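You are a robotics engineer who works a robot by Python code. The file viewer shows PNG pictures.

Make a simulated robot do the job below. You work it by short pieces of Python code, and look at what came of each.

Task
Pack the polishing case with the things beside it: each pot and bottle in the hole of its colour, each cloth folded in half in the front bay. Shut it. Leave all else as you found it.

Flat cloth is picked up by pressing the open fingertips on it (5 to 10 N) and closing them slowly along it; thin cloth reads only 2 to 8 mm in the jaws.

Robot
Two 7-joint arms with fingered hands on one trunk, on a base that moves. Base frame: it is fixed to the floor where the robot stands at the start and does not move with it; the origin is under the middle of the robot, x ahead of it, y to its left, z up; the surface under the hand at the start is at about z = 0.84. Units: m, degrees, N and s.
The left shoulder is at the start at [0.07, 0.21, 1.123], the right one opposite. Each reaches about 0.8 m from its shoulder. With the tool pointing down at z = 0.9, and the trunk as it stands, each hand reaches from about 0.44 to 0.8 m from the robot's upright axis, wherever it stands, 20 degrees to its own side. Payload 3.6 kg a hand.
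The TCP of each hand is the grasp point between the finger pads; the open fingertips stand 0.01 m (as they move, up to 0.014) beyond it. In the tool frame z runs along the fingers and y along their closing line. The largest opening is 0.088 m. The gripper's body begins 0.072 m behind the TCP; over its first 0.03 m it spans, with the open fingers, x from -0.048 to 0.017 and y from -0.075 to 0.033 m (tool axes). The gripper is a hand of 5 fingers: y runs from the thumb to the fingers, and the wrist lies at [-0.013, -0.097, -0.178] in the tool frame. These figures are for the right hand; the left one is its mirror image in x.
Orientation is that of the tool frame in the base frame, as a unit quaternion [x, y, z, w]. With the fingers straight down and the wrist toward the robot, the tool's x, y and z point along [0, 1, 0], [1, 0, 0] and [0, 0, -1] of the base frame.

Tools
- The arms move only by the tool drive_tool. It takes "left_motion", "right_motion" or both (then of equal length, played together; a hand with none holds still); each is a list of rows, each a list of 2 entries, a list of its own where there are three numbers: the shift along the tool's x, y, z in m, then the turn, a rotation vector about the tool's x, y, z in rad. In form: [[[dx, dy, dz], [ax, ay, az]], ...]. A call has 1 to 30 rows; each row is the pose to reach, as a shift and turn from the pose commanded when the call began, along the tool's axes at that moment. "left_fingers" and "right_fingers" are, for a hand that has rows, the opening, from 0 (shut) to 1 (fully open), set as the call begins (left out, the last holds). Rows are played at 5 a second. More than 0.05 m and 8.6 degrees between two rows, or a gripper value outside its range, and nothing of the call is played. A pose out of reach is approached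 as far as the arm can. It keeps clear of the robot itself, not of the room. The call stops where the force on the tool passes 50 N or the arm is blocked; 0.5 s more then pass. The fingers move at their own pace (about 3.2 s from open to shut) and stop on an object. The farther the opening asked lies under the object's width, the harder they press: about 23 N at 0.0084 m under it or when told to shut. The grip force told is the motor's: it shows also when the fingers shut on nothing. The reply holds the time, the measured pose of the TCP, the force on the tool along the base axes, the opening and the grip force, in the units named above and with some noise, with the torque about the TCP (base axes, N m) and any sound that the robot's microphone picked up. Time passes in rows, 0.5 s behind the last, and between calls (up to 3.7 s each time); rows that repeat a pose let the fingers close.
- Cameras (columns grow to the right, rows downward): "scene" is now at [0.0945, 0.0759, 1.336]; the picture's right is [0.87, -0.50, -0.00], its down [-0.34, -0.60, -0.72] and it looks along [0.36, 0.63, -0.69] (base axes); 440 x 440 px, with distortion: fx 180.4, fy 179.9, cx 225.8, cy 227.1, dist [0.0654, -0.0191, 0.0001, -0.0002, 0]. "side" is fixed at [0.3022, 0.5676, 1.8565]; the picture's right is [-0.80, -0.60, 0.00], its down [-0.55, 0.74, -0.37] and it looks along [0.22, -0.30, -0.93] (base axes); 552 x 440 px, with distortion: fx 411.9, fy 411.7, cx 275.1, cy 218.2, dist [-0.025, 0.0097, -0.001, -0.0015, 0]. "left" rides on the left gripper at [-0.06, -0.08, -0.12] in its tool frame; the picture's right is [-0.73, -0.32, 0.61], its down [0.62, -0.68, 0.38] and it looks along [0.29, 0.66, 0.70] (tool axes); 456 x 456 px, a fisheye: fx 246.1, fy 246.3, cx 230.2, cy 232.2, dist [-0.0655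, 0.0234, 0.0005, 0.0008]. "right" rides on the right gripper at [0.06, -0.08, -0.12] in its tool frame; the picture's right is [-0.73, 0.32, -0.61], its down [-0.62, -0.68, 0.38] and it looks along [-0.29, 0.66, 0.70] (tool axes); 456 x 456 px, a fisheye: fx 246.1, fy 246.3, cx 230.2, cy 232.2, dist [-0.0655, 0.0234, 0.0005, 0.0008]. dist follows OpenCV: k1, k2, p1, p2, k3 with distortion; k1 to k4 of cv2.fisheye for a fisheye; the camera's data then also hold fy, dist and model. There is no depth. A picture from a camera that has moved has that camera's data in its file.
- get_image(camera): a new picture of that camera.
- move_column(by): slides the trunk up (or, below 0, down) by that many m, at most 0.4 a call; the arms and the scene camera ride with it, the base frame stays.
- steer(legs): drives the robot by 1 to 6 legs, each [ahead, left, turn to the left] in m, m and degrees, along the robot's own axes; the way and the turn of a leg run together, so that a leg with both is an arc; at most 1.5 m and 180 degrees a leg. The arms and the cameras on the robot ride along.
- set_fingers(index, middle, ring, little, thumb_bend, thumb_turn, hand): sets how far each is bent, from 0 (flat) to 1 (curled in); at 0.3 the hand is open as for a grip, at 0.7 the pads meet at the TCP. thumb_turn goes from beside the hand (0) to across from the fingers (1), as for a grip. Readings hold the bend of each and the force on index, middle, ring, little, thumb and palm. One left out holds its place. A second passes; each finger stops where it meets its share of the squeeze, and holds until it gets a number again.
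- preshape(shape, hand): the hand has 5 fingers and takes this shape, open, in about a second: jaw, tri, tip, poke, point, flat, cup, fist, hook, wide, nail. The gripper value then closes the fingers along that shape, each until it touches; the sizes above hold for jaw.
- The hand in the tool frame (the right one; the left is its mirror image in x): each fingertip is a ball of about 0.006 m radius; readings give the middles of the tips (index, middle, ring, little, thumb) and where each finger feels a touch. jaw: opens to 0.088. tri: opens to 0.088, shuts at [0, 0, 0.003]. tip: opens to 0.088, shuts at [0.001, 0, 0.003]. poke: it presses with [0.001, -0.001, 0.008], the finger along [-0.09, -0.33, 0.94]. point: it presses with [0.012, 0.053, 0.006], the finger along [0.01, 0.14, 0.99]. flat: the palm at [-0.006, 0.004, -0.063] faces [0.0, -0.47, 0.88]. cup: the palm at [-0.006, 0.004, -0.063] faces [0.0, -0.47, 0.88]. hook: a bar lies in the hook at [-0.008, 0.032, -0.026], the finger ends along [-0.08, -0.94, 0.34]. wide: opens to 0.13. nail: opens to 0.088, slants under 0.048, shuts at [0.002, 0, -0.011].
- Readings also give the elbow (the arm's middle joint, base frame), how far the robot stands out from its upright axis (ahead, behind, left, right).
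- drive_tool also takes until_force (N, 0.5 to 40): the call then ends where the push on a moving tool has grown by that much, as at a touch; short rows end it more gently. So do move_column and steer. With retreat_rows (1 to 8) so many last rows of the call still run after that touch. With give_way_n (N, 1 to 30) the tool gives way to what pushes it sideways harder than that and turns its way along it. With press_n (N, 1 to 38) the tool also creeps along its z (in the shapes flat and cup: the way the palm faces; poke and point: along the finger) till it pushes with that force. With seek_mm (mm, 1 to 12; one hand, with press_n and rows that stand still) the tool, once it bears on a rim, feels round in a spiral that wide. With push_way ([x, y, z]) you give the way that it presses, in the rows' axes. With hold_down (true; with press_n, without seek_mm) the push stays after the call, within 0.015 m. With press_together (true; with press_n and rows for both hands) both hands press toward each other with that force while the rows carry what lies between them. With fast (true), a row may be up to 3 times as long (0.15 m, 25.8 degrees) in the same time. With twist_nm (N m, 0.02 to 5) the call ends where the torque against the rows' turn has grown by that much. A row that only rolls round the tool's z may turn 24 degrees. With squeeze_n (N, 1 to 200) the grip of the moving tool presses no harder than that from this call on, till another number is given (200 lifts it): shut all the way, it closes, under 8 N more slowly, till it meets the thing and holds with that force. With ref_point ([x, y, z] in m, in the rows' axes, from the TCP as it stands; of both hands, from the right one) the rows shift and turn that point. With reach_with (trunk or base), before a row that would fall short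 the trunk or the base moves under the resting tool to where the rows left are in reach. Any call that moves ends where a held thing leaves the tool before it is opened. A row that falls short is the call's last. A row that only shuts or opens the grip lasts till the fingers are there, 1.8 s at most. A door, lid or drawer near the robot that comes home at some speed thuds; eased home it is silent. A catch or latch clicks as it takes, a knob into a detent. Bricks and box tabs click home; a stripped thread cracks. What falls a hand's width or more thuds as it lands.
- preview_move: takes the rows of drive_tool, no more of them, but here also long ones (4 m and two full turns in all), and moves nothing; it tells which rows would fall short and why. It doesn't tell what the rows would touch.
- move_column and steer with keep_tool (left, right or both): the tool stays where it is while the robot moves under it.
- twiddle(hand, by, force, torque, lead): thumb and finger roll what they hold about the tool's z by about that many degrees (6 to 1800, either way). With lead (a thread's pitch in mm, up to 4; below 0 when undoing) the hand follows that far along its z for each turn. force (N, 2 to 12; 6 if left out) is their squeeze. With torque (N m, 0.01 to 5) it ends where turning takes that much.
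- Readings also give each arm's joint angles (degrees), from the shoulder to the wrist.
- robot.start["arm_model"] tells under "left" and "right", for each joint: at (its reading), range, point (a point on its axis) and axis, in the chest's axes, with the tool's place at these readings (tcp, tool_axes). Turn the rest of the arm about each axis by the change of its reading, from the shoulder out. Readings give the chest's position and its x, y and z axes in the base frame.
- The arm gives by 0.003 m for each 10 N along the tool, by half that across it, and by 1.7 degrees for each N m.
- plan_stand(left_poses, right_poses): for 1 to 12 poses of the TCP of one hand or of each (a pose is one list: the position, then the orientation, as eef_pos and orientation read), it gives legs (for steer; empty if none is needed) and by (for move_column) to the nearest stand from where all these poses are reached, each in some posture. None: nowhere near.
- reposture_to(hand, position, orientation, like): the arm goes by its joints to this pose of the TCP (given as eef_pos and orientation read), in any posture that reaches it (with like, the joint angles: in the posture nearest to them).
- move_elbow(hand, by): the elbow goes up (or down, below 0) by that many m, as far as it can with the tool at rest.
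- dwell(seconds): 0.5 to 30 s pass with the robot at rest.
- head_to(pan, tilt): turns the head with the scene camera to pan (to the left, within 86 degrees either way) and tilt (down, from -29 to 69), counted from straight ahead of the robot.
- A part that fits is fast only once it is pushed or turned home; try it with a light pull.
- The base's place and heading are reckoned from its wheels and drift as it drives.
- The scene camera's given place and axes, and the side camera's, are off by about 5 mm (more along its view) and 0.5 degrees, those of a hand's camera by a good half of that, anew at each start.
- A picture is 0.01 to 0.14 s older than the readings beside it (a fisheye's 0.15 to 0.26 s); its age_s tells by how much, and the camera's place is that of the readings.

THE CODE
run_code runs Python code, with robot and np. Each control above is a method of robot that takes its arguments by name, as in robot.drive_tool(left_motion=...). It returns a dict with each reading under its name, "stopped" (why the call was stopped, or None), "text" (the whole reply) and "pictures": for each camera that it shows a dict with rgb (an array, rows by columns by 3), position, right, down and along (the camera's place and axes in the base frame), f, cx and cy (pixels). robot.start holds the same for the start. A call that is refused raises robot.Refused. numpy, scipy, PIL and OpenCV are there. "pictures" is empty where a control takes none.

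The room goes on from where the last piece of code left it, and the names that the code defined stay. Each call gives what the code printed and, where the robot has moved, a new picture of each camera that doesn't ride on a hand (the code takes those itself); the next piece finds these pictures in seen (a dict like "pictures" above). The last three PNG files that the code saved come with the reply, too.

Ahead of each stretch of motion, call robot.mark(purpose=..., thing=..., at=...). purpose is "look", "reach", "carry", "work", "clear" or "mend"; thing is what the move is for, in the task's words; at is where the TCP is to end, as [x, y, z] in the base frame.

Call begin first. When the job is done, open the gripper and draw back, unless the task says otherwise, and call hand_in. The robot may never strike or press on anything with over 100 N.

Request:
begin()

```text
The code runs in /workdir/runs/start0.
t: 0.0
left_eef_pos: [0.3678, 0.4338, 1.1181]
left_orientation: [0.708, 0.706, -0.001, -0.001]
left_wrist_force: [0.0, 0.0, 0.0]
left_moment: [0.0, 0.0, 0.0]
left_gripper_width: 0.0876
left_finger_force: 0.0
left_shape: jaw
left_bend: [0.3, 0.3, 0.3, 0.3, 0.3, 0.97]
left_finger forces: [0.0, 0.0, 0.0, 0.0, 0.1, 0.0]
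left_fingertips: [[-0.0047, 0.0491, 0.0014], [0.0094, 0.0495, 0.0026], [0.0231, 0.0493, 0.0002], [0.0359, 0.0486, -0.0157], [0.0, -0.0501, 0.001]]
left_joint angles: [46.2, 120.4, -27.7, 119.1, 110.6, -62.4, 14.0]
left_elbow: [-0.016, 0.482, 1.241]
right_eef_pos: [0.5687, 0.0109, 1.2216]
right_orientation: [0.707, 0.707, -0.001, -0.001]
right_wrist_force: [0.0, 0.0, 0.0]
right_moment: [0.0, 0.0, 0.0]
right_gripper_width: 0.0876
right_finger_force: 0.1
right_shape: jaw
right_bend: [0.3, 0.3, 0.3, 0.3, 0.3, 0.97]
right_finger forces: [0.0, 0.0, 0.1, 0.0, 0.0, 0.0]
right_fingertips: [[0.0053, 0.0486, 0.0019], [-0.0088, 0.0498, 0.003], [-0.0228, 0.05, -0.0002], [-0.0358, 0.0483, -0.016], [0.0002, -0.0508, 0.0007]]
right_joint angles: [144.6, 3.8, -124.9, 68.0, -59.0, 67.8, -127.5]
right_elbow: [0.262, -0.207, 1.364]
trunk travel left (down, up): [-0.659, 0.281]
robot x, y, heading: [0.0037, 0.0017, -0.0]
stands out: [0.63, 0.27, 0.55, 0.28]
chest position: [0.002, 0.0018, 1.123]
chest axes: [[1.0, 0.0, -0.0018], [0.0, 1.0, -0.0016], [0.0018, 0.0016, 1.0]]
head pan, tilt: [60.3, 43.7]
at 0 s; pictures: scene, side
```

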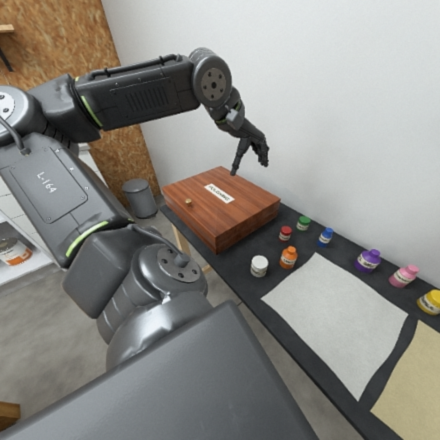

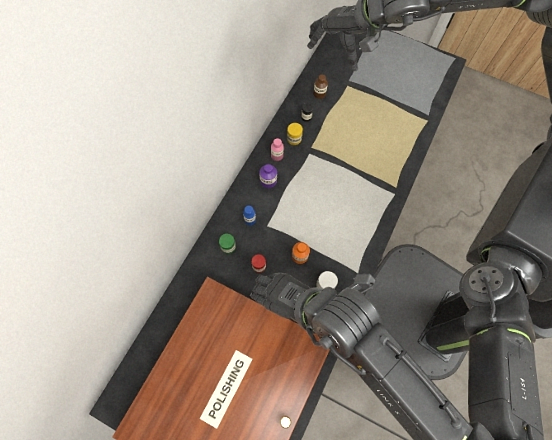

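```python
import numpy as np, cv2, json
from PIL import Image
print(robot.start.keys())
for k,v in robot.start.items():
    if k not in('pictures','text'): print(k, v)
for k,p in robot.start['pictures'].items():
    print(k,{a:b for a,b in p.items() if a!='rgb'})
def save(p,name,s=2,crop=None):
    im=p['rgb'] if isinstance(p,dict) else p
    if crop: im=im[crop[1]:crop[3],crop[0]:crop[2]]
    im=cv2.resize(np.asarray(im),None,fx=s,fy=s,interpolation=cv2.INTER_CUBIC)
    Image.fromarray(im).save(name)
P0=robot.start['pictures']
save(P0['scene'],'a.png',2.5)
save(P0['side'],'b.png',2.5)
```

```text
dict_keys(['stopped', 'text', 't', 'left_eef_pos', 'left_orientation', 'left_wrist_force', 'left_moment', 'left_gripper_width', 'left_finger_force', 'left_shape', 'left_bend', 'left_finger forces', 'left_fingertips', 'left_joint angles', 'left_elbow', 'right_eef_pos', 'right_orientation', 'right_wrist_force', 'right_moment', 'right_gripper_width', 'right_finger_force', 'right_shape', 'right_bend', 'right_finger forces', 'right_fingertips', 'right_joint angles', 'right_elbow', 'trunk travel left (down, up)', 'robot x, y, heading', 'stands out', 'chest position', 'chest axes', 'head pan, tilt', 'pictures', 'arm_model'])
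stopped None
t 0.0
left_eef_pos [0.3678, 0.4338, 1.1181]
left_orientation [0.708, 0.706, -0.001, -0.001]
left_wrist_force [0.0, 0.0, 0.0]
left_moment [0.0, 0.0, 0.0]
left_gripper_width 0.0876
left_finger_force 0.0
left_shape jaw
left_bend [0.3, 0.3, 0.3, 0.3, 0.3, 0.97]
left_finger forces [0.0, 0.0, 0.0, 0.0, 0.1, 0.0]
left_fingertips [[-0.0047, 0.0491, 0.0014], [0.0094, 0.0495, 0.0026], [0.0231, 0.0493, 0.0002], [0.0359, 0.0486, -0.0157], [0.0, -0.0501, 0.001]]
left_joint angles [46.2, 120.4, -27.7, 119.1, 110.6, -62.4, 14.0]
left_elbow [-0.016, 0.482, 1.241]
right_eef_pos [0.5687, 0.0109, 1.2216]
right_orientation [0.707, 0.707, -0.001, -0.001]
right_wrist_force [0.0, 0.0, 0.0]
right_moment [0.0, 0.0, 0.0]
right_gripper_width 0.0876
right_finger_force 0.1
right_shape jaw
right_bend [0.3, 0.3, 0.3, 0.3, 0.3, 0.97]
right_finger forces [0.0, 0.0, 0.1, 0.0, 0.0, 0.0]
right_fingertips [[0.0053, 0.0486, 0.0019], [-0.0088, 0.0498, 0.003], [-0.0228, 0.05, -0.0002], [-0.0358, 0.0483, -0.016], [0.0002, -0.0508, 0.0007]]
right_joint angles [144.6, 3.8, -124.9, 68.0, -59.0, 67.8, -127.5]
right_elbow [0.262, -0.207, 1.364]
trunk travel left (down, up) [-0.659, 0.281]
robot x, y, heading [0.0037, 0.0017, -0.0]
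stands out [0.63, 0.27, 0.55, 0.28]
chest position [0.002, 0.0018, 1.123]
chest axes [[1.0, 0.0, -0.0018], [0.0, 1.0, -0.0016], [0.0018, 0.0016, 1.0]]
head pan, tilt [60.3, 43.7]
arm_model {'left': {'at': [46.19, 120.38, -27.66, 119.15, 110.64, -62.35, 13.96], 'range': [[-66.0, 170.0], [-23.0, 147.0], [-147.0, 147.0], [2.0, 144.0], [-164.0, 164.0], [-81.0, 81.0], [-172.0, 172.0]], 'point': [[0.068, 0.1405, 0.0005], [0.068, 0.2084, 0.0006], [0.0344, 0.2878, 0.0329], [-0.0179, 0.4797, 0.1189], [0.0755, 0.4849, 0.1466], [0.2667, 0.4422, 0.1757], [0.2999, 0.4423, 0.1318]], 'axis': [[0.0, -1.0, -0.0016], [0.691, -0.0012, 0.7228], [0.3656, -0.8621, -0.3509], [0.2316, 0.4494, -0.8628], [-0.9654, 0.2154, -0.1469], [-0.1938, -0.9697, -0.1486], [-0.6026, -0.0019, 0.7981]], 'slides': [False, False, False, False, False, False, False], 'tcp': [0.3638, 0.4301, -0.0021], 'tool_axes': [[0.0013, 1.0, 0.0033], [1.0, -0.0013, 0.0009], [0.0009, 0.0033, -1.0]]}, 'right': {'at': [144.58, 3.83, -124.87, 68.04, -59.0, 67.76, -127.47], 'range': [[-66.0, 170.0], [-23.0, 147.0], [-147.0, 147.0], [2.0, 144.0], [-164.0, 164.0], [-81.0, 81.0], [-172.0, 172.0]], 'point': [[0.068, -0.1442, 0.0], [0.068, -0.2121, -0.0001], [0.1211, -0.2184, 0.0748], [0.2594, -0.2092, 0.2414], [0.3327, -0.1515, 0.2702], [0.467, -0.0062, 0.2783], [0.5002, -0.006, 0.2344]], 'axis': [[0.0, -1.0, -0.0016], [0.816, 0.001, -0.5781], [0.5768, -0.0681, 0.8141], [-0.6474, 0.5696, 0.5064], [0.6777, 0.7342, 0.0406], [-0.6323, 0.6101, -0.4775], [0.6039, 0.0021, -0.797]], 'slides': [False, False, False, False, False, False, False], 'tcp': [0.5643, 0.0069, 0.1007], 'tool_axes': [[0.0004, 1.0, 0.003], [1.0, -0.0004, 0.0026], [0.0026, 0.003, -1.0]]}}
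scene {'position': array([0.0945, 0.0759, 1.336 ]), 'right': array([ 8.685e-01, -4.958e-01, -7.000e-04]), 'down': array([-0.3435, -0.6007, -0.7219]), 'along': array([ 0.3575,  0.6272, -0.692 ]), 'f': 180.4, 'cx': 225.8, 'cy': 227.1, 'fy': 179.9, 'dist': array([ 0.0654, -0.0191,  0.0001, -0.0002,  0.    ]), 'model': 'radial', 'age_s': 0.106}
right {'position': array([0.4894, 0.0704, 1.3422]), 'right': array([ 0.3225, -0.7265,  0.6068]), 'down': array([-0.6824, -0.6227, -0.3828]), 'along': array([ 0.6559, -0.2907, -0.6966]), 'f': 246.1, 'cx': 230.2, 'cy': 232.2, 'fy': 246.3, 'dist': array([-0.0655,  0.0234,  0.0005,  0.0008]), 'model': 'fisheye', 'age_s': 0.236}
left {'position': array([0.2896, 0.3739, 1.2398]), 'right': array([-0.326 , -0.725 , -0.6068]), 'down': array([-0.681 ,  0.6252, -0.3812]), 'along': array([ 0.6557,  0.289 , -0.6975]), 'f': 246.1, 'cx': 230.2, 'cy': 232.2, 'fy': 246.3, 'dist': array([-0.0655,  0.0234,  0.0005,  0.0008]), 'model': 'fisheye', 'age_s': 0.225}
side {'position': array([0.3022, 0.5676, 1.8565]), 'right': array([-0.8025, -0.5966,  0.    ]), 'down': array([-0.5533,  0.7442, -0.3742]), 'along': array([ 0.2233, -0.3003, -0.9273]), 'f': 411.9, 'cx': 275.1, 'cy': 218.2, 'fy': 411.7, 'dist': array([-0.025 ,  0.0097, -0.001 , -0.0015,  0.    ]), 'model': 'radial', 'age_s': 0.095}
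at 0 s; pictures: a.png, b.png
```

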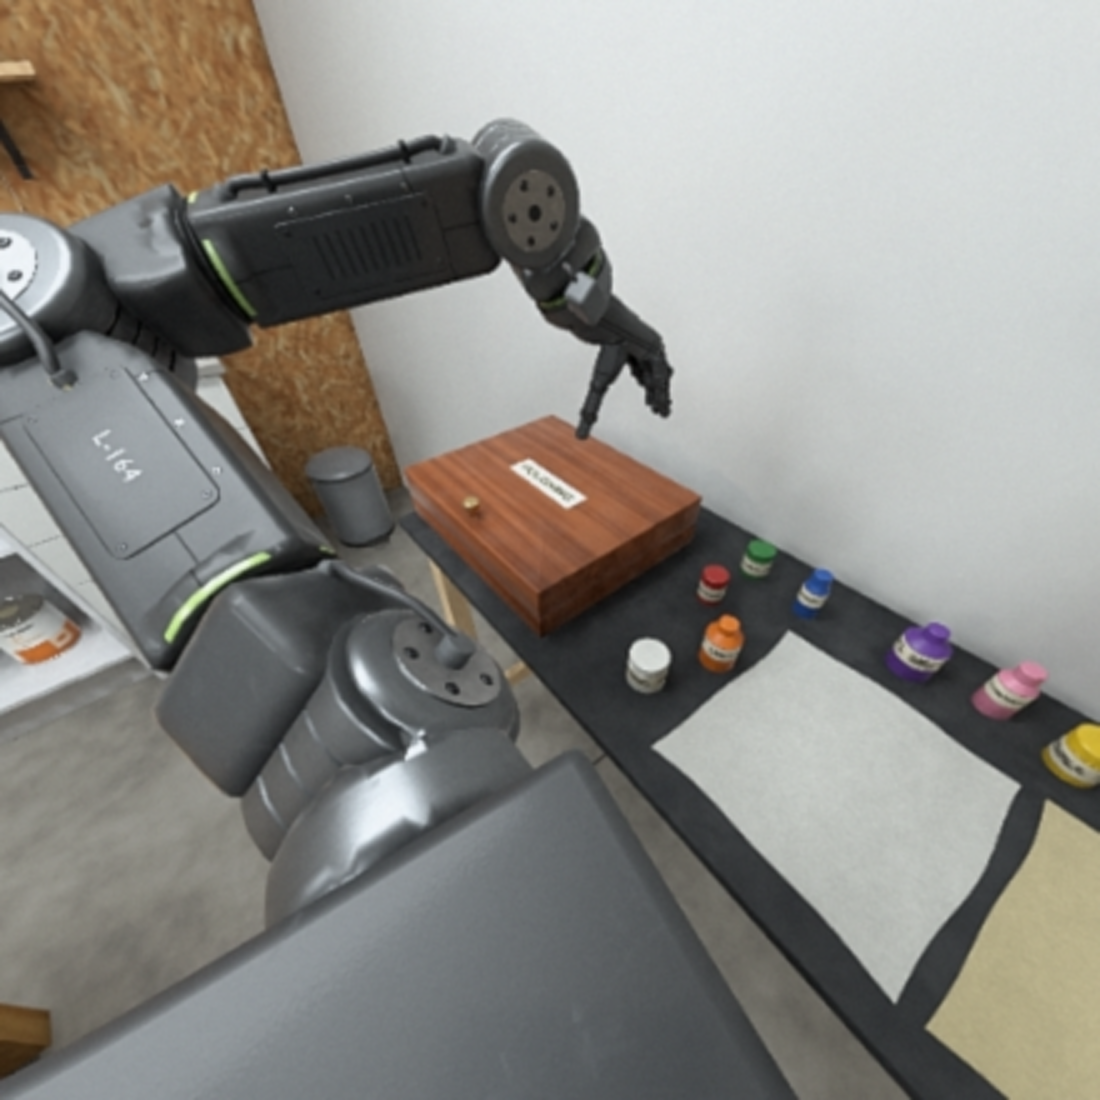

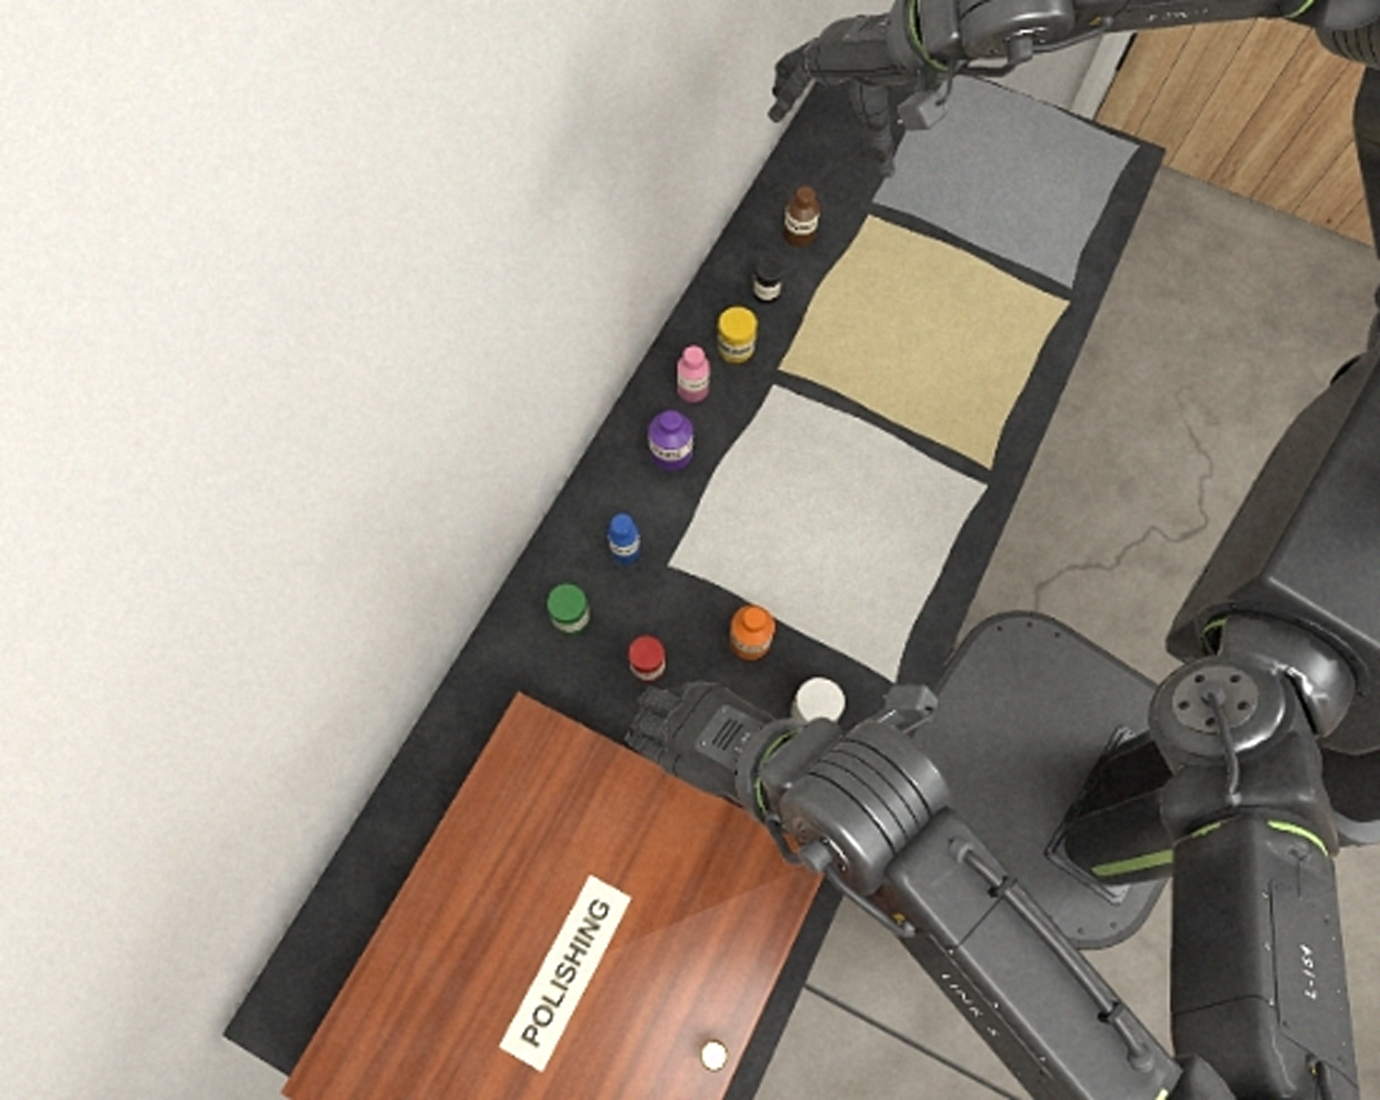

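```python
from scipy.spatial.transform import Rotation as Rot
def K(p): return np.array([[p['f'],0,p['cx']],[0,p.get('fy',p['f']),p['cy']],[0,0,1.]])
def Rc(p):
    R=np.array([p['right'],p['down'],p['along']],float).T
    u,_,vt=np.linalg.svd(R); return u@vt
def ray(p,uv):
    uv=np.array(uv,float).reshape(-1,1,2)
    if p['model']=='fisheye': n=cv2.fisheye.undistortPoints(uv,K(p),np.array(p['dist'],float))
    else: n=cv2.undistortPointsIter(uv,K(p),np.array(p['dist'],float),None,None,(3,50,1e-9))
    n=n.reshape(-1,2); d=np.c_[n,np.ones(len(n))]@Rc(p).T
    d/=np.linalg.norm(d,axis=1)[:,None]
    return d[0] if len(d)==1 else d
def proj(p,X):
    X=np.array(X,float).reshape(-1,3); c=(X-p['position'])@Rc(p)
    if p['model']=='fisheye':
        r=np.hypot(c[:,0],c[:,1]); th=np.arctan2(r,c[:,2]); k=p['dist']
        td=th*(1+k[0]*th**2+k[1]*th**4+k[2]*th**6+k[3]*th**8)
        uv=np.c_[p['f']*td*c[:,0]/r+p['cx'],p['fy']*td*c[:,1]/r+p['cy']]
    else:
        uv=cv2.projectPoints(c,np.zeros(3),np.zeros(3),K(p),np.array(p['dist'],float))[0].reshape(-1,2)
    return uv[0] if len(uv)==1 else uv
def onz(p,uv,z):
    d=ray(p,uv); o=np.array(p['position'])
    if d.ndim==1: return o+d*(z-o[2])/d[2]
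    return o+d*((z-o[2])/d[:,2])[:,None]
def tri(obs):
    A=np.zeros((3,3));b=np.zeros(3);L=[]
    for p,uv in obs:
        d=ray(p,uv);M=np.eye(3)-np.outer(d,d);A+=M;b+=M@p['position'];L.append((M,np.array(p['position'])))
    X=np.linalg.solve(A,b)
    return X,[round(float(np.linalg.norm(M@(X-o))),4) for M,o in L]
np.set_printoptions(precision=4,suppress=True,linewidth=150)
save(P0['left'],'a.png',2.5); save(P0['right'],'b.png',2.5)
def U(x,y,s=2.5): return ((x+.5)/s-.5,(y+.5)/s-.5)
sc,sd=P0['scene'],P0['side']
for n,a,b in [('knob',(471,502),(714,1055)),('case back right top',(702,497),(520,692)),('white cloth BL',(790,631),(668,566)),('white FL',(652,748),(895,683)),('white FR',(897,1003),(988,486)),('white BR',(1022,785),(776,385)),('green top',(762,550),(567,603)),('red',(715,575),(647,651)),('whitepot',(649,655),(820,699)),('orange',(729,624),(755,617)),('blue',(823,576),(622,523)),('purple',(938,631),(672,420)),('pink',(1034,672),(694,355))]:
    print(n,tri([(sc,U(*a)),(sd,U(*b))]))
```

```text
knob (array([0.2434, 0.6123, 0.9524]), [0.0, 0.0])
case back right top (array([0.5631, 0.4756, 0.9327]), [0.0008, 0.0008])
white cloth BL (array([0.5534, 0.2668, 0.8398]), [0.0033, 0.0033])
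white FL (array([0.2919, 0.2296, 0.8325]), [0.0024, 0.0024])
white FR (array([ 0.3293, -0.0196,  0.8383]), [0.0049, 0.0049])
white BR (array([0.5858, 0.0192, 0.8471]), [0.0048, 0.0048])
green top (array([0.5976, 0.3731, 0.8872]), [0.0019, 0.0019])
red (array([0.5023, 0.3664, 0.8876]), [0.0001, 0.0001])
whitepot (array([0.3402, 0.3045, 0.8847]), [0.0001, 0.0001])
orange (array([0.4356, 0.2811, 0.9105]), [0.0013, 0.0013])
blue (array([0.5985, 0.2805, 0.9122]), [0.001, 0.001])
purple (array([0.6283, 0.1575, 0.9149]), [0.0022, 0.0022])
pink (array([0.6572, 0.0795, 0.9149]), [0.003, 0.003])
at 0 s; pictures: a.png, b.png
```

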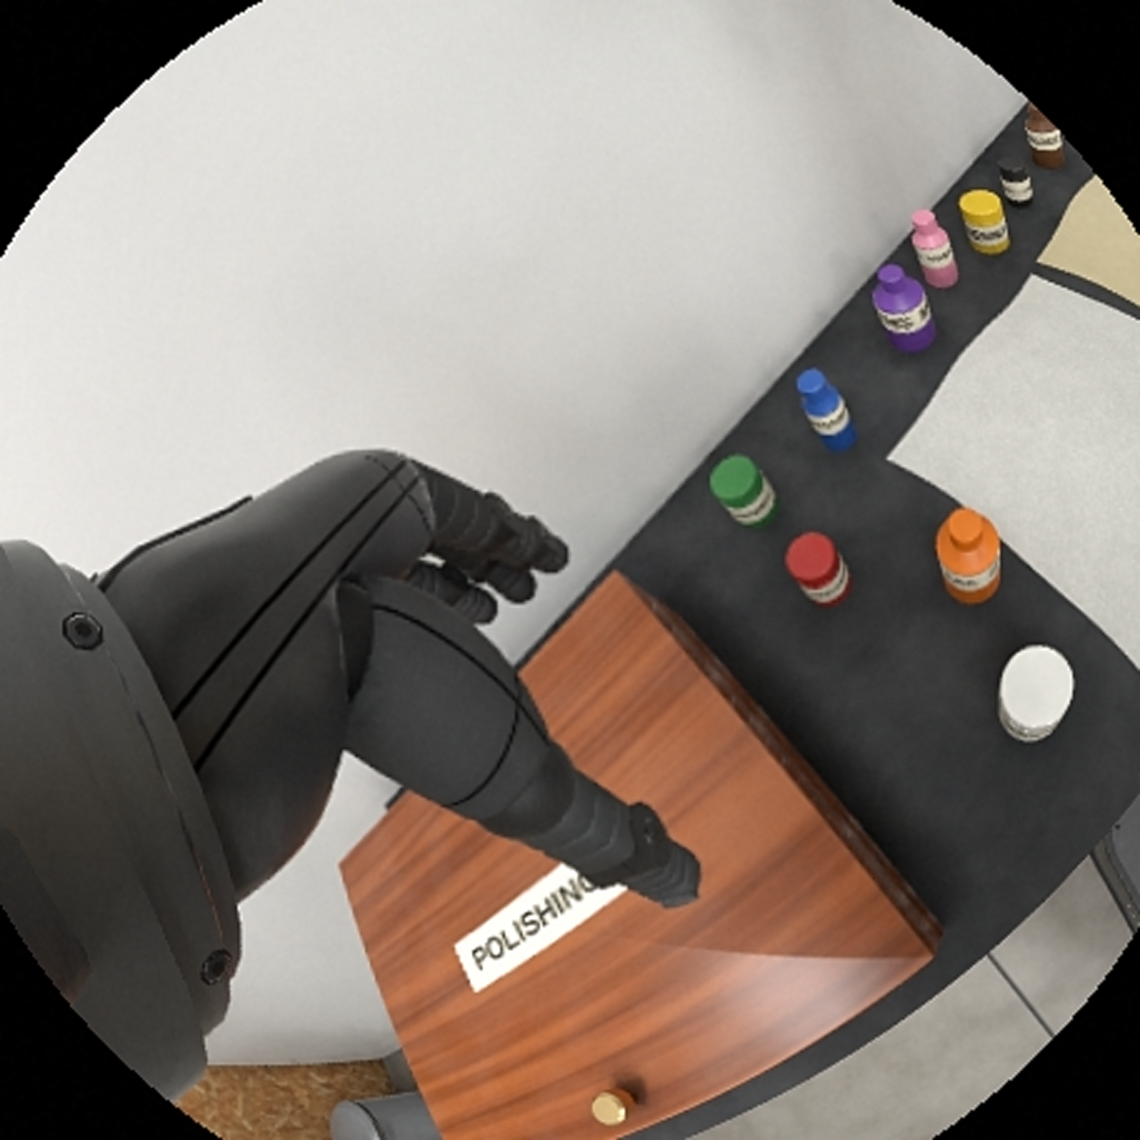

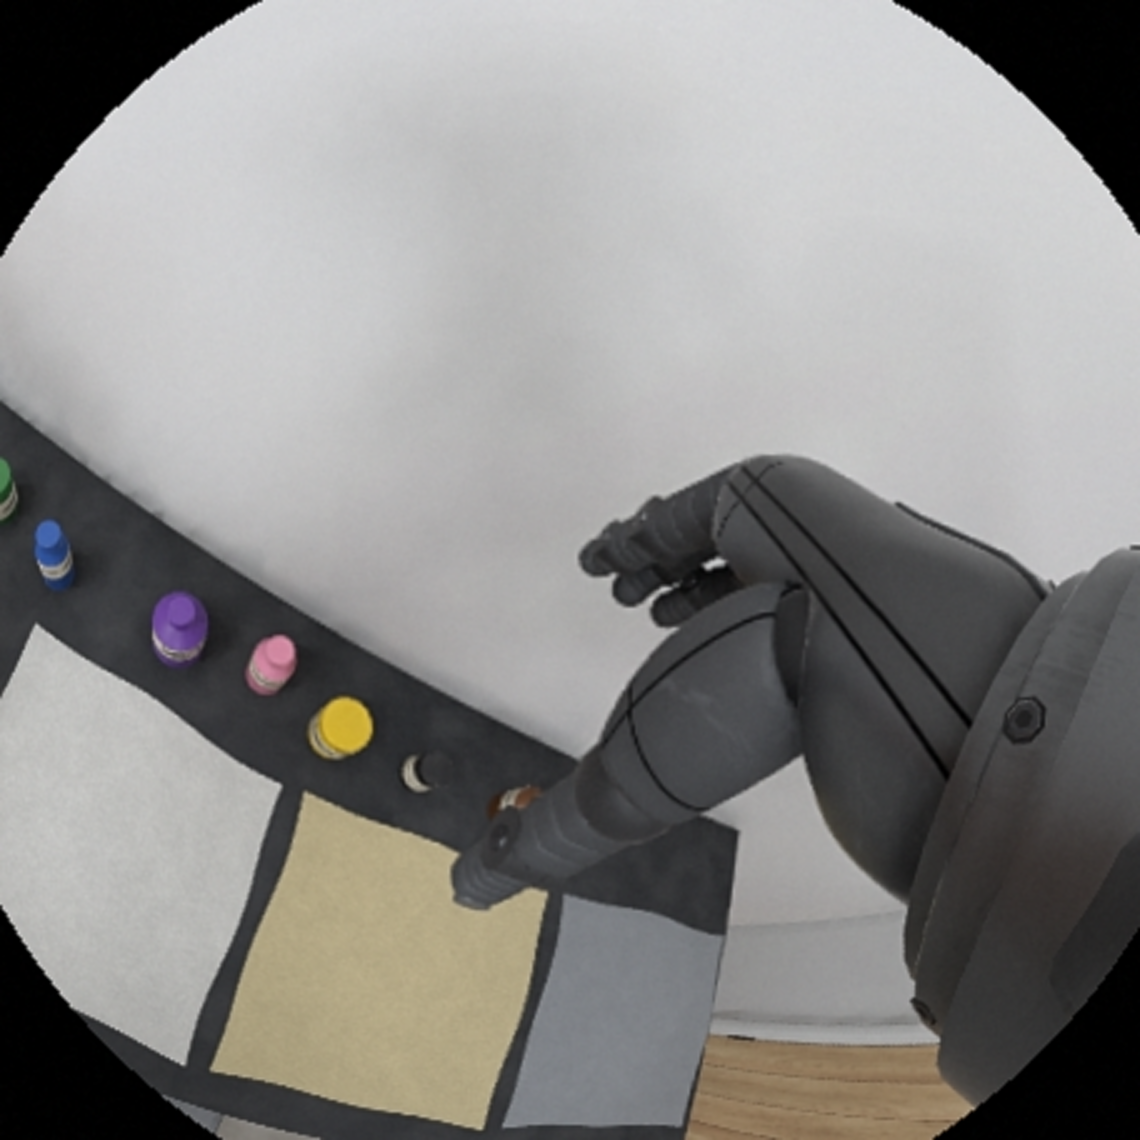

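```python
def ortho(p,z,x0,x1,y0,y1,res=0.001,grid=0.05):
    xs=np.arange(x1,x0,-res); ys=np.arange(y1,y0,-res)
    Y,X=np.meshgrid(ys,xs)
    Pts=np.c_[X.ravel(),Y.ravel(),np.full(X.size,z)]
    uv=proj(p,Pts).astype(np.float32).reshape(X.shape+(2,))
    im=cv2.remap(np.asarray(p['rgb']),uv[...,0],uv[...,1],cv2.INTER_CUBIC)
    im=np.ascontiguousarray(im)
    if grid:
        ov=im.copy()
        for x in np.arange(np.ceil(x0/grid)*grid,x1,grid):
            r=int(round((x1-x)/res)); cv2.line(ov,(0,r),(im.shape[1],r),(0,255,255),1); cv2.putText(im,'%.2f'%x,(2,r-2),0,.4,(255,0,0),1);cv2.putText(ov,'%.2f'%x,(2,r-2),0,.4,(255,0,0),1)
        for y in np.arange(np.ceil(y0/grid)*grid,y1,grid):
            c=int(round((y1-y)/res)); cv2.line(ov,(c,0),(c,im.shape[0]),(0,255,255),1); cv2.putText(im,'%.2f'%y,(c+2,12),0,.4,(255,0,0),1);cv2.putText(ov,'%.2f'%y,(c+2,12),0,.4,(255,0,0),1)
        im=cv2.addWeighted(im,.75,ov,.25,0)
    return im
Image.fromarray(ortho(sd,0.84,0.1,0.85,-0.7,0.95)).save('a.png')
lf,rt=P0['left'],P0['right']
for n,o in [('knob',[(sc,471,502),(sd,714,1055),(lf,609,1108)]),('case BR top',[(sc,702,497),(sd,520,692),(lf,616,571)]),('case FR top',[(sc,540,593),(lf,934,957)]),('case BL top',[(sc,553,416),(sd,283,1093),(lf,339,864)]),
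  ('white BL',[(sc,790,631),(sd,668,566),(lf,887,458),(rt,37,625)]),('white BR',[(sc,1022,785),(sd,776,385),(lf,1032,274),(rt,282,785)]),('white FR',[(sc,897,1003),(sd,988,486),(rt,186,1065)]),
  ('yel BL',[(sc,1045,800),(sd,779,369),(lf,1036,262),(rt,303,793)]),('yel FL',[(sc,926,1027),(sd,991,468),(rt,211,1070)]),('yel FR',[(sd,1070,302),(rt,486,1130)]),('yel BR',[(sd,870,215),(rt,547,892)])]:
    print(n,tri([(p,U(x,y)) for p,x,y in o]))
print('case FL',onz(sc,U(406,468),0.933),'FR bottom',onz(sc,U(542,636),0.84))
save(sc,'b.png',7,(150,150,300,270))
```

```text
knob (array([0.2423, 0.6117, 0.9529]), [0.0009, 0.0012, 0.002])
case BR top (array([0.563 , 0.4742, 0.9319]), [0.0015, 0.0018, 0.0026])
case FR top (array([0.2514, 0.4184, 0.9358]), [0.0027, 0.0027])
case BL top (array([0.5042, 0.8438, 0.9284]), [0.0013, 0.0006, 0.0016])
white BL (array([0.5487, 0.2644, 0.8426]), [0.0041, 0.0058, 0.0022, 0.0047])
white BR (array([0.5821, 0.0189, 0.8483]), [0.0058, 0.0053, 0.0024, 0.003])
white FR (array([ 0.326 , -0.0174,  0.8463]), [0.005, 0.0061, 0.0031])
yel BL (array([0.5891, 0.0002, 0.8467]), [0.0043, 0.0054, 0.0018, 0.0046])
yel FL (array([ 0.3331, -0.0362,  0.8476]), [0.0037, 0.0052, 0.0031])
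yel FR (array([ 0.3684, -0.2779,  0.8508]), [0.0044, 0.0044])
yel BR (array([ 0.6308, -0.2574,  0.8275]), [0.0029, 0.0029])
case FL [0.193  0.7826 0.933 ] FR bottom [0.2565 0.4247 0.84  ]
at 0 s; pictures: a.png, b.png
```

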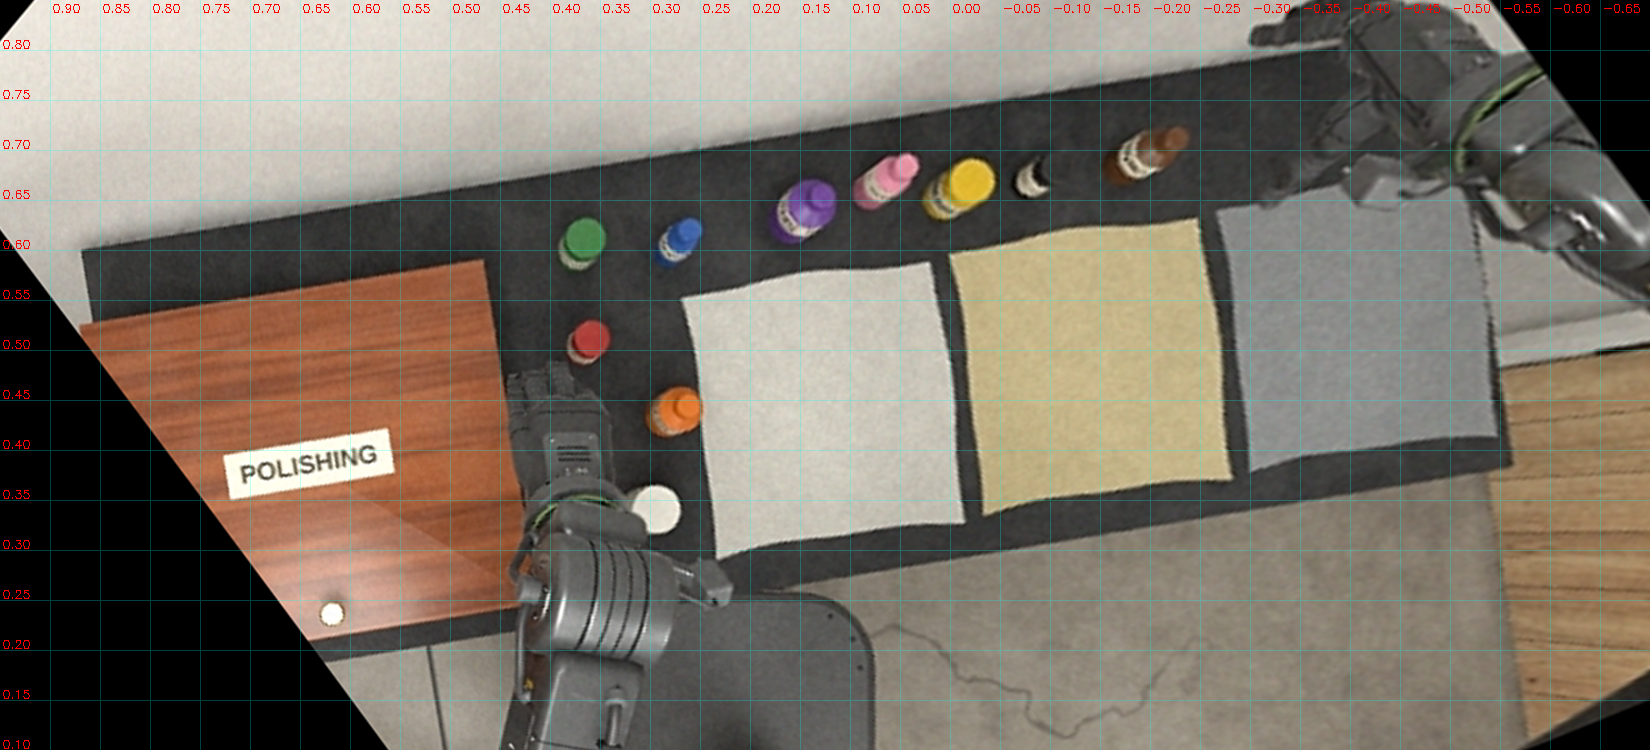

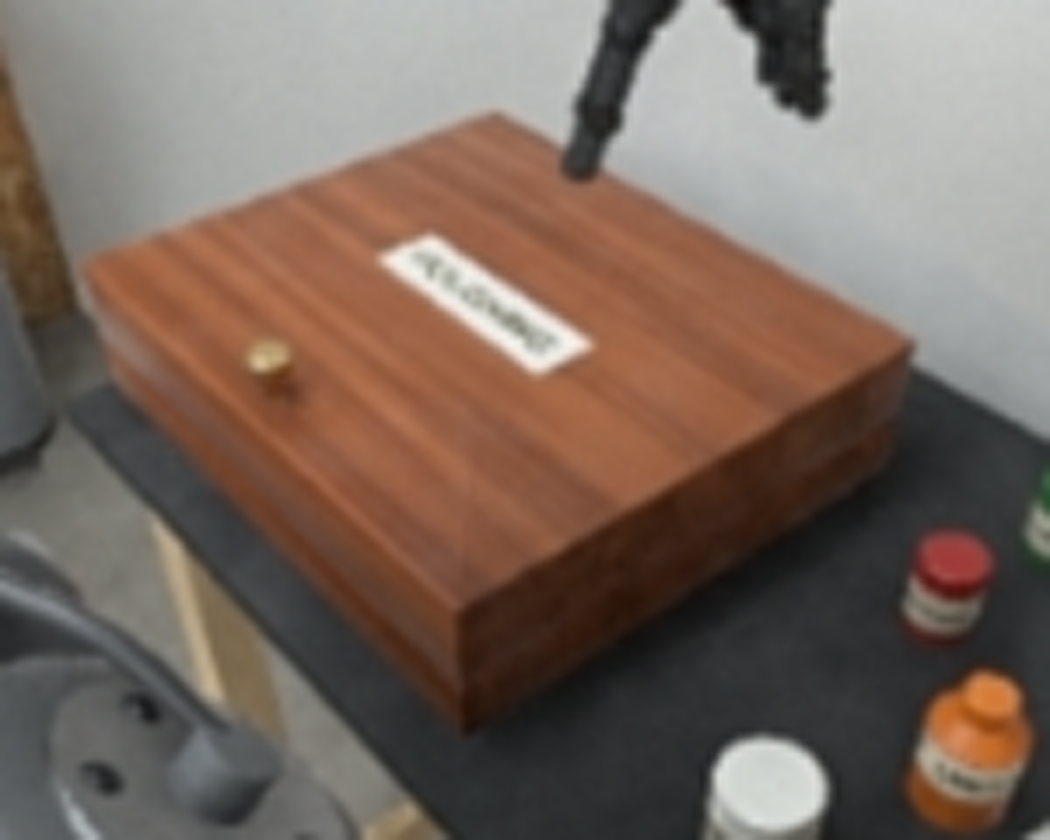

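```python
A=np.radians(9.0); TU=np.array([np.cos(A),np.sin(A),0]); TV=np.array([-np.sin(A),np.cos(A),0]); TZ=np.array([0,0,1.])
RT=np.array([TU,TV,TZ]).T
def T(X): return np.array(X)@RT
def B(X): return np.array(X)@RT.T
for uv in [(225,1033),(480,620),(800,110),(1165,150),(760,1095),(1000,485)]: print('table edge',T(onz(sd,U(*uv),0.84)))
for uv in [(715,1033),(820,1040),(930,1043)]: print('floor line right cam',T(onz(rt,U(*uv),0.0)))
for uv in [(210,1064),(300,1061),(385,1058)]: print('left cam line',T(onz(lf,U(*uv),0.0)))
print('bin',T(onz(sc,U(365,545),0)),'corner',T(onz(sc,U(400,487),0)),'leg',T(onz(sc,U(437,562),0.8)),'cab',T(onz(sc,U(140,670),0)),T(onz(sc,U(0,730),0)),'wood',T(onz(sc,U(50,1040),0)),T(onz(sc,U(50,1015),0.45)))
for uv in [(1010,615),(955,650),(1090,945),(1150,900)]: print('base',onz(sd,U(*uv),0.25))
save(lf,'a.png',12,(215,410,285,456))
save(sd,'b.png',12,(255,395,315,440))
save(rt,'c.png',4,(250,290,456,456))
```

```text
table edge [0.7272 0.7624 0.84  ]
table edge [0.7305 0.323  0.84  ]
table edge [ 0.7312 -0.4547  0.84  ]
table edge [ 0.2916 -0.6133  0.84  ]
table edge [0.2791 0.5832 0.84  ]
table edge [ 0.3089 -0.0722  0.84  ]
floor line right cam [ 0.3662 -1.6891  0.    ]
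floor line right cam [ 0.3206 -2.4072  0.    ]
floor line right cam [ 0.1983 -3.8248  0.    ]
left cam line [1.1207 4.0926 0.    ]
left cam line [0.8716 2.8284 0.    ]
left cam line [0.7209 2.1705 0.    ]
bin [0.3734 1.8277 0.    ] corner [0.6897 2.1683 0.    ] leg [0.2914 0.6488 0.8   ] cab [-0.4433  1.656   0.    ] [-0.782   1.6613  0.    ] wood [-0.678   0.7281  0.    ] [-0.413  0.534  0.45 ]
base [ 0.1918 -0.1701  0.25  ]
base [ 0.2338 -0.0648  0.25  ]
base [-0.1604  0.2023  0.25  ]
base [-0.2026  0.0934  0.25  ]
at 0 s; pictures: a.png, b.png, c.png
```

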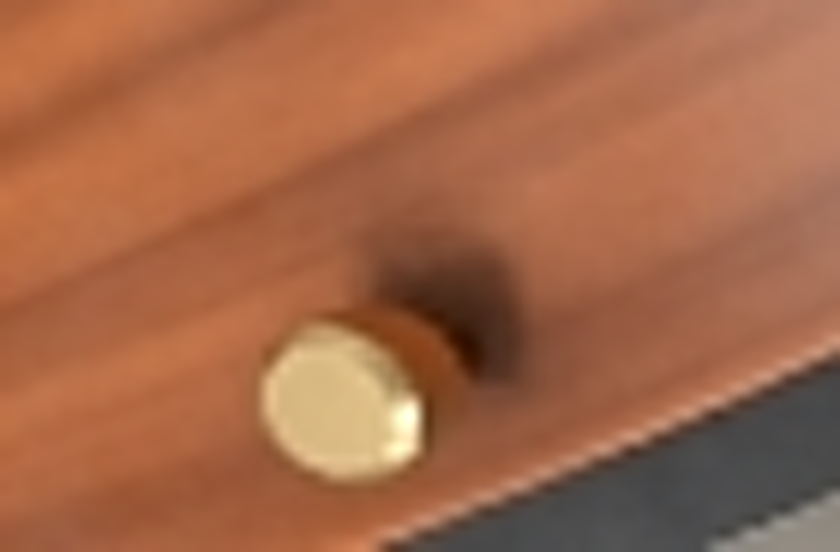

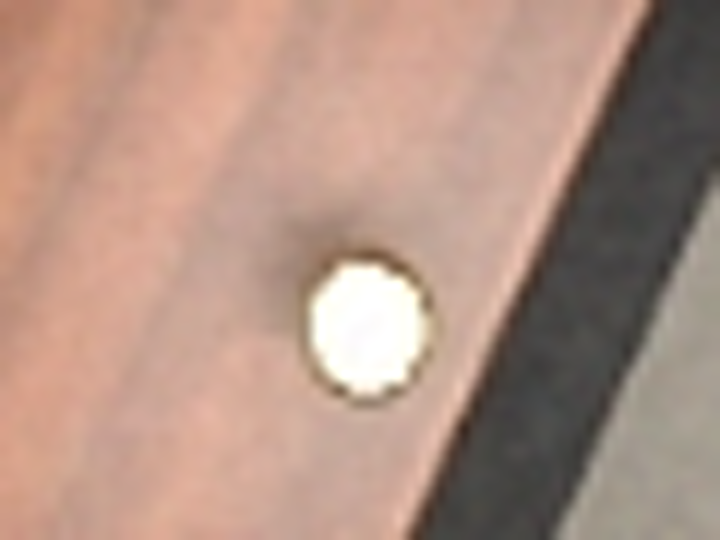

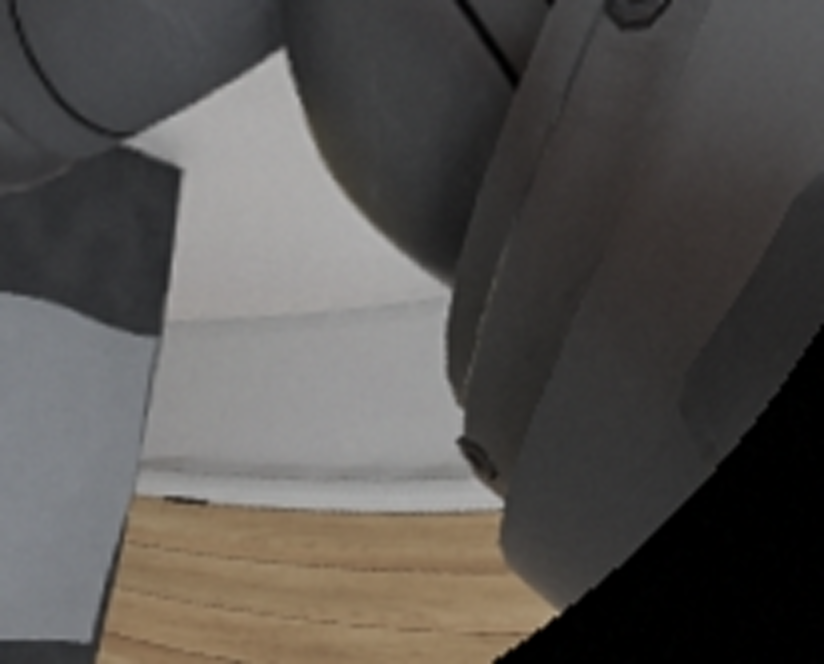

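```python
for uv in [(1168,166),(1270,205),(1370,245)]: print('door bottom',T(onz(sd,U(*uv),0.0)))
def azline(p,uv):
    d=T(ray(p,uv)); o=T(p['position']); return o[:2],d[:2]/np.linalg.norm(d[:2])
for p,uv in [(sc,(400,480)),(sc,(330,250)),(sc,(255,10)),(lf,(210,1064)),(lf,(300,1061)),(lf,(385,1058))]:
    o,d=azline(p,U(*uv)); print('left corner', [ (v,round(o[0]+d[0]/d[1]*(v-o[1]),3)) for v in (2.1,2.2,2.3)])
for uv in [(725,925),(800,922),(900,912)]:
    o,d=azline(rt,U(*uv)); print('right corner',[ (v,round(o[0]+d[0]/d[1]*(v-o[1]),3)) for v in (-0.7,-0.9,-1.1,-1.3)])
AM=robot.start['arm_model']
def fk(h,q,full=False):
    m=AM[h]; R=np.eye(3); t=np.zeros(3); pts=[]; axs=[]
    for i in range(7):
        a=np.array(m['axis'][i]); a=a/np.linalg.norm(a); p=np.array(m['point'][i])
        pts.append(R@p+t); axs.append(R@a)
        Ri=Rot.from_rotvec(a*np.radians(q[i]-m['at'][i])).as_matrix()
        t=R@(p-Ri@p)+t; R=R@Ri
    X=R@np.array(m['tcp'])+t; Rt=R@np.array(m['tool_axes']).T
    return (X,Rt,np.array(pts),np.array(axs)) if full else (X,Rt)
def ik(h,X,Rt,q0,it=80,mid=0.02):
    rg=np.array(AM[h]['range']); q=np.array(q0,float); c=rg.mean(1); w=(rg[:,1]-rg[:,0])/2
    for k in range(it):
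        x,R,P,Ax=fk(h,q,True)
        e=np.r_[X-x,0.3*Rot.from_matrix(Rt@R.T).as_rotvec()]
        J=np.r_[np.cross(Ax,x-P).T,0.3*Ax.T]
        Ji=J.T@np.linalg.inv(J@J.T+1e-4*np.eye(6))
        s=(q-c)/w
        dq=Ji@e+(np.eye(7)-Ji@J)@(-mid*10*s**5 if k<it-15 else 0*s)
        dq*=min(1,0.3/max(1e-9,abs(dq).max()))
        q=np.clip(q+np.degrees(dq),rg[:,0],rg[:,1])
    x,R=fk(h,q)
    return q,np.linalg.norm(X-x),np.degrees(Rot.from_matrix(Rt@R.T).magnitude()),(w-abs(q-c)).min()
for h in('left','right'):
    x,R,P,Ax=fk(h,AM[h]['at'],True); print(h,P,(P-x)@R)
```

```text
door bottom [ 0.192  -1.5017 -0.    ]
door bottom [-0.0492 -1.503   0.    ]
door bottom [-0.2799 -1.4997  0.    ]
left corner [(2.1, np.float64(0.681)), (2.2, np.float64(0.709)), (2.3, np.float64(0.737))]
left corner [(2.1, np.float64(0.686)), (2.2, np.float64(0.714)), (2.3, np.float64(0.743))]
left corner [(2.1, np.float64(0.68)), (2.2, np.float64(0.709)), (2.3, np.float64(0.737))]
left corner [(2.1, np.float64(0.71)), (2.2, np.float64(0.731)), (2.3, np.float64(0.751))]
left corner [(2.1, np.float64(0.718)), (2.2, np.float64(0.739)), (2.3, np.float64(0.76))]
left corner [(2.1, np.float64(0.707)), (2.2, np.float64(0.727)), (2.3, np.float64(0.747))]
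right corner [(-0.7, np.float64(0.607)), (-0.9, np.float64(0.64)), (-1.1, np.float64(0.672)), (-1.3, np.float64(0.705))]
right corner [(-0.7, np.float64(0.606)), (-0.9, np.float64(0.638)), (-1.1, np.float64(0.67)), (-1.3, np.float64(0.702))]
right corner [(-0.7, np.float64(0.605)), (-0.9, np.float64(0.636)), (-1.1, np.float64(0.668)), (-1.3, np.float64(0.7))]
left [[ 0.068   0.1405  0.0005]
 [ 0.068   0.2084  0.0006]
 [ 0.0344  0.2878  0.0329]
 [-0.0179  0.4797  0.1189]
 [ 0.0755  0.4849  0.1466]
 [ 0.2667  0.4422  0.1757]
 [ 0.2999  0.4423  0.1318]] [[-0.29   -0.2954 -0.0038]
 [-0.2221 -0.2955 -0.0037]
 [-0.1426 -0.3292 -0.0358]
 [ 0.0495 -0.3817 -0.1212]
 [ 0.0549 -0.2882 -0.1488]
 [ 0.0126 -0.097  -0.1778]
 [ 0.0126 -0.0638 -0.1339]]
right [[ 0.068  -0.1442  0.    ]
 [ 0.068  -0.2121 -0.0001]
 [ 0.1211 -0.2184  0.0748]
 [ 0.2594 -0.2092  0.2414]
 [ 0.3327 -0.1515  0.2702]
 [ 0.467  -0.0062  0.2783]
 [ 0.5002 -0.006   0.2344]] [[-0.1516 -0.4965  0.099 ]
 [-0.2195 -0.4965  0.0989]
 [-0.2256 -0.4432  0.0241]
 [-0.2158 -0.3044 -0.1421]
 [-0.158  -0.2311 -0.1706]
 [-0.0126 -0.0968 -0.1779]
 [-0.0125 -0.0637 -0.1339]]
at 0 s; pictures: none, as the robot has not moved
```

```python
save(sc,'a.png',8,(0,340,100,440))
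for z in (0,0.2,0.45,0.75): print(z,T(onz(sc,U(48,1012),z)),T(onz(sc,U(0,1003),z)),T(onz(sc,U(48,1045),z)))
r=robot.get_image(camera='scene'); print(r.keys()); 
ims=[robot.get_image(camera='scene')['pictures']['scene']['rgb'].astype(float) for i in range(6)]
av=np.mean(ims,0); c=np.clip((av/255)**0.7*300,0,255).astype(np.uint8)
save(c,'b.png',8,(155,160,295,265)); print(r['t'])
```

```text
0 [-0.6793  0.783   0.    ] [-0.76    0.8623  0.    ] [-0.6817  0.7215  0.    ]
0.2 [-0.5619  0.6748  0.2   ] [-0.6304  0.7423  0.2   ] [-0.5639  0.6225  0.2   ]
0.45 [-0.4151  0.5395  0.45  ] [-0.4686  0.5921  0.45  ] [-0.4166  0.4987  0.45  ]
0.75 [-0.2389  0.3772  0.75  ] [-0.2743  0.412   0.75  ] [-0.2399  0.3502  0.75  ]
dict_keys(['stopped', 'text', 'taken', 'pictures'])
Traceback (most recent call last):
  File "code6", line 7, in <module>
    save(c,'b.png',8,(155,160,295,265)); print(r['t'])
                                               ~^^^^^
KeyError: 't'
at 0 s; pictures: a.png, b.png
```

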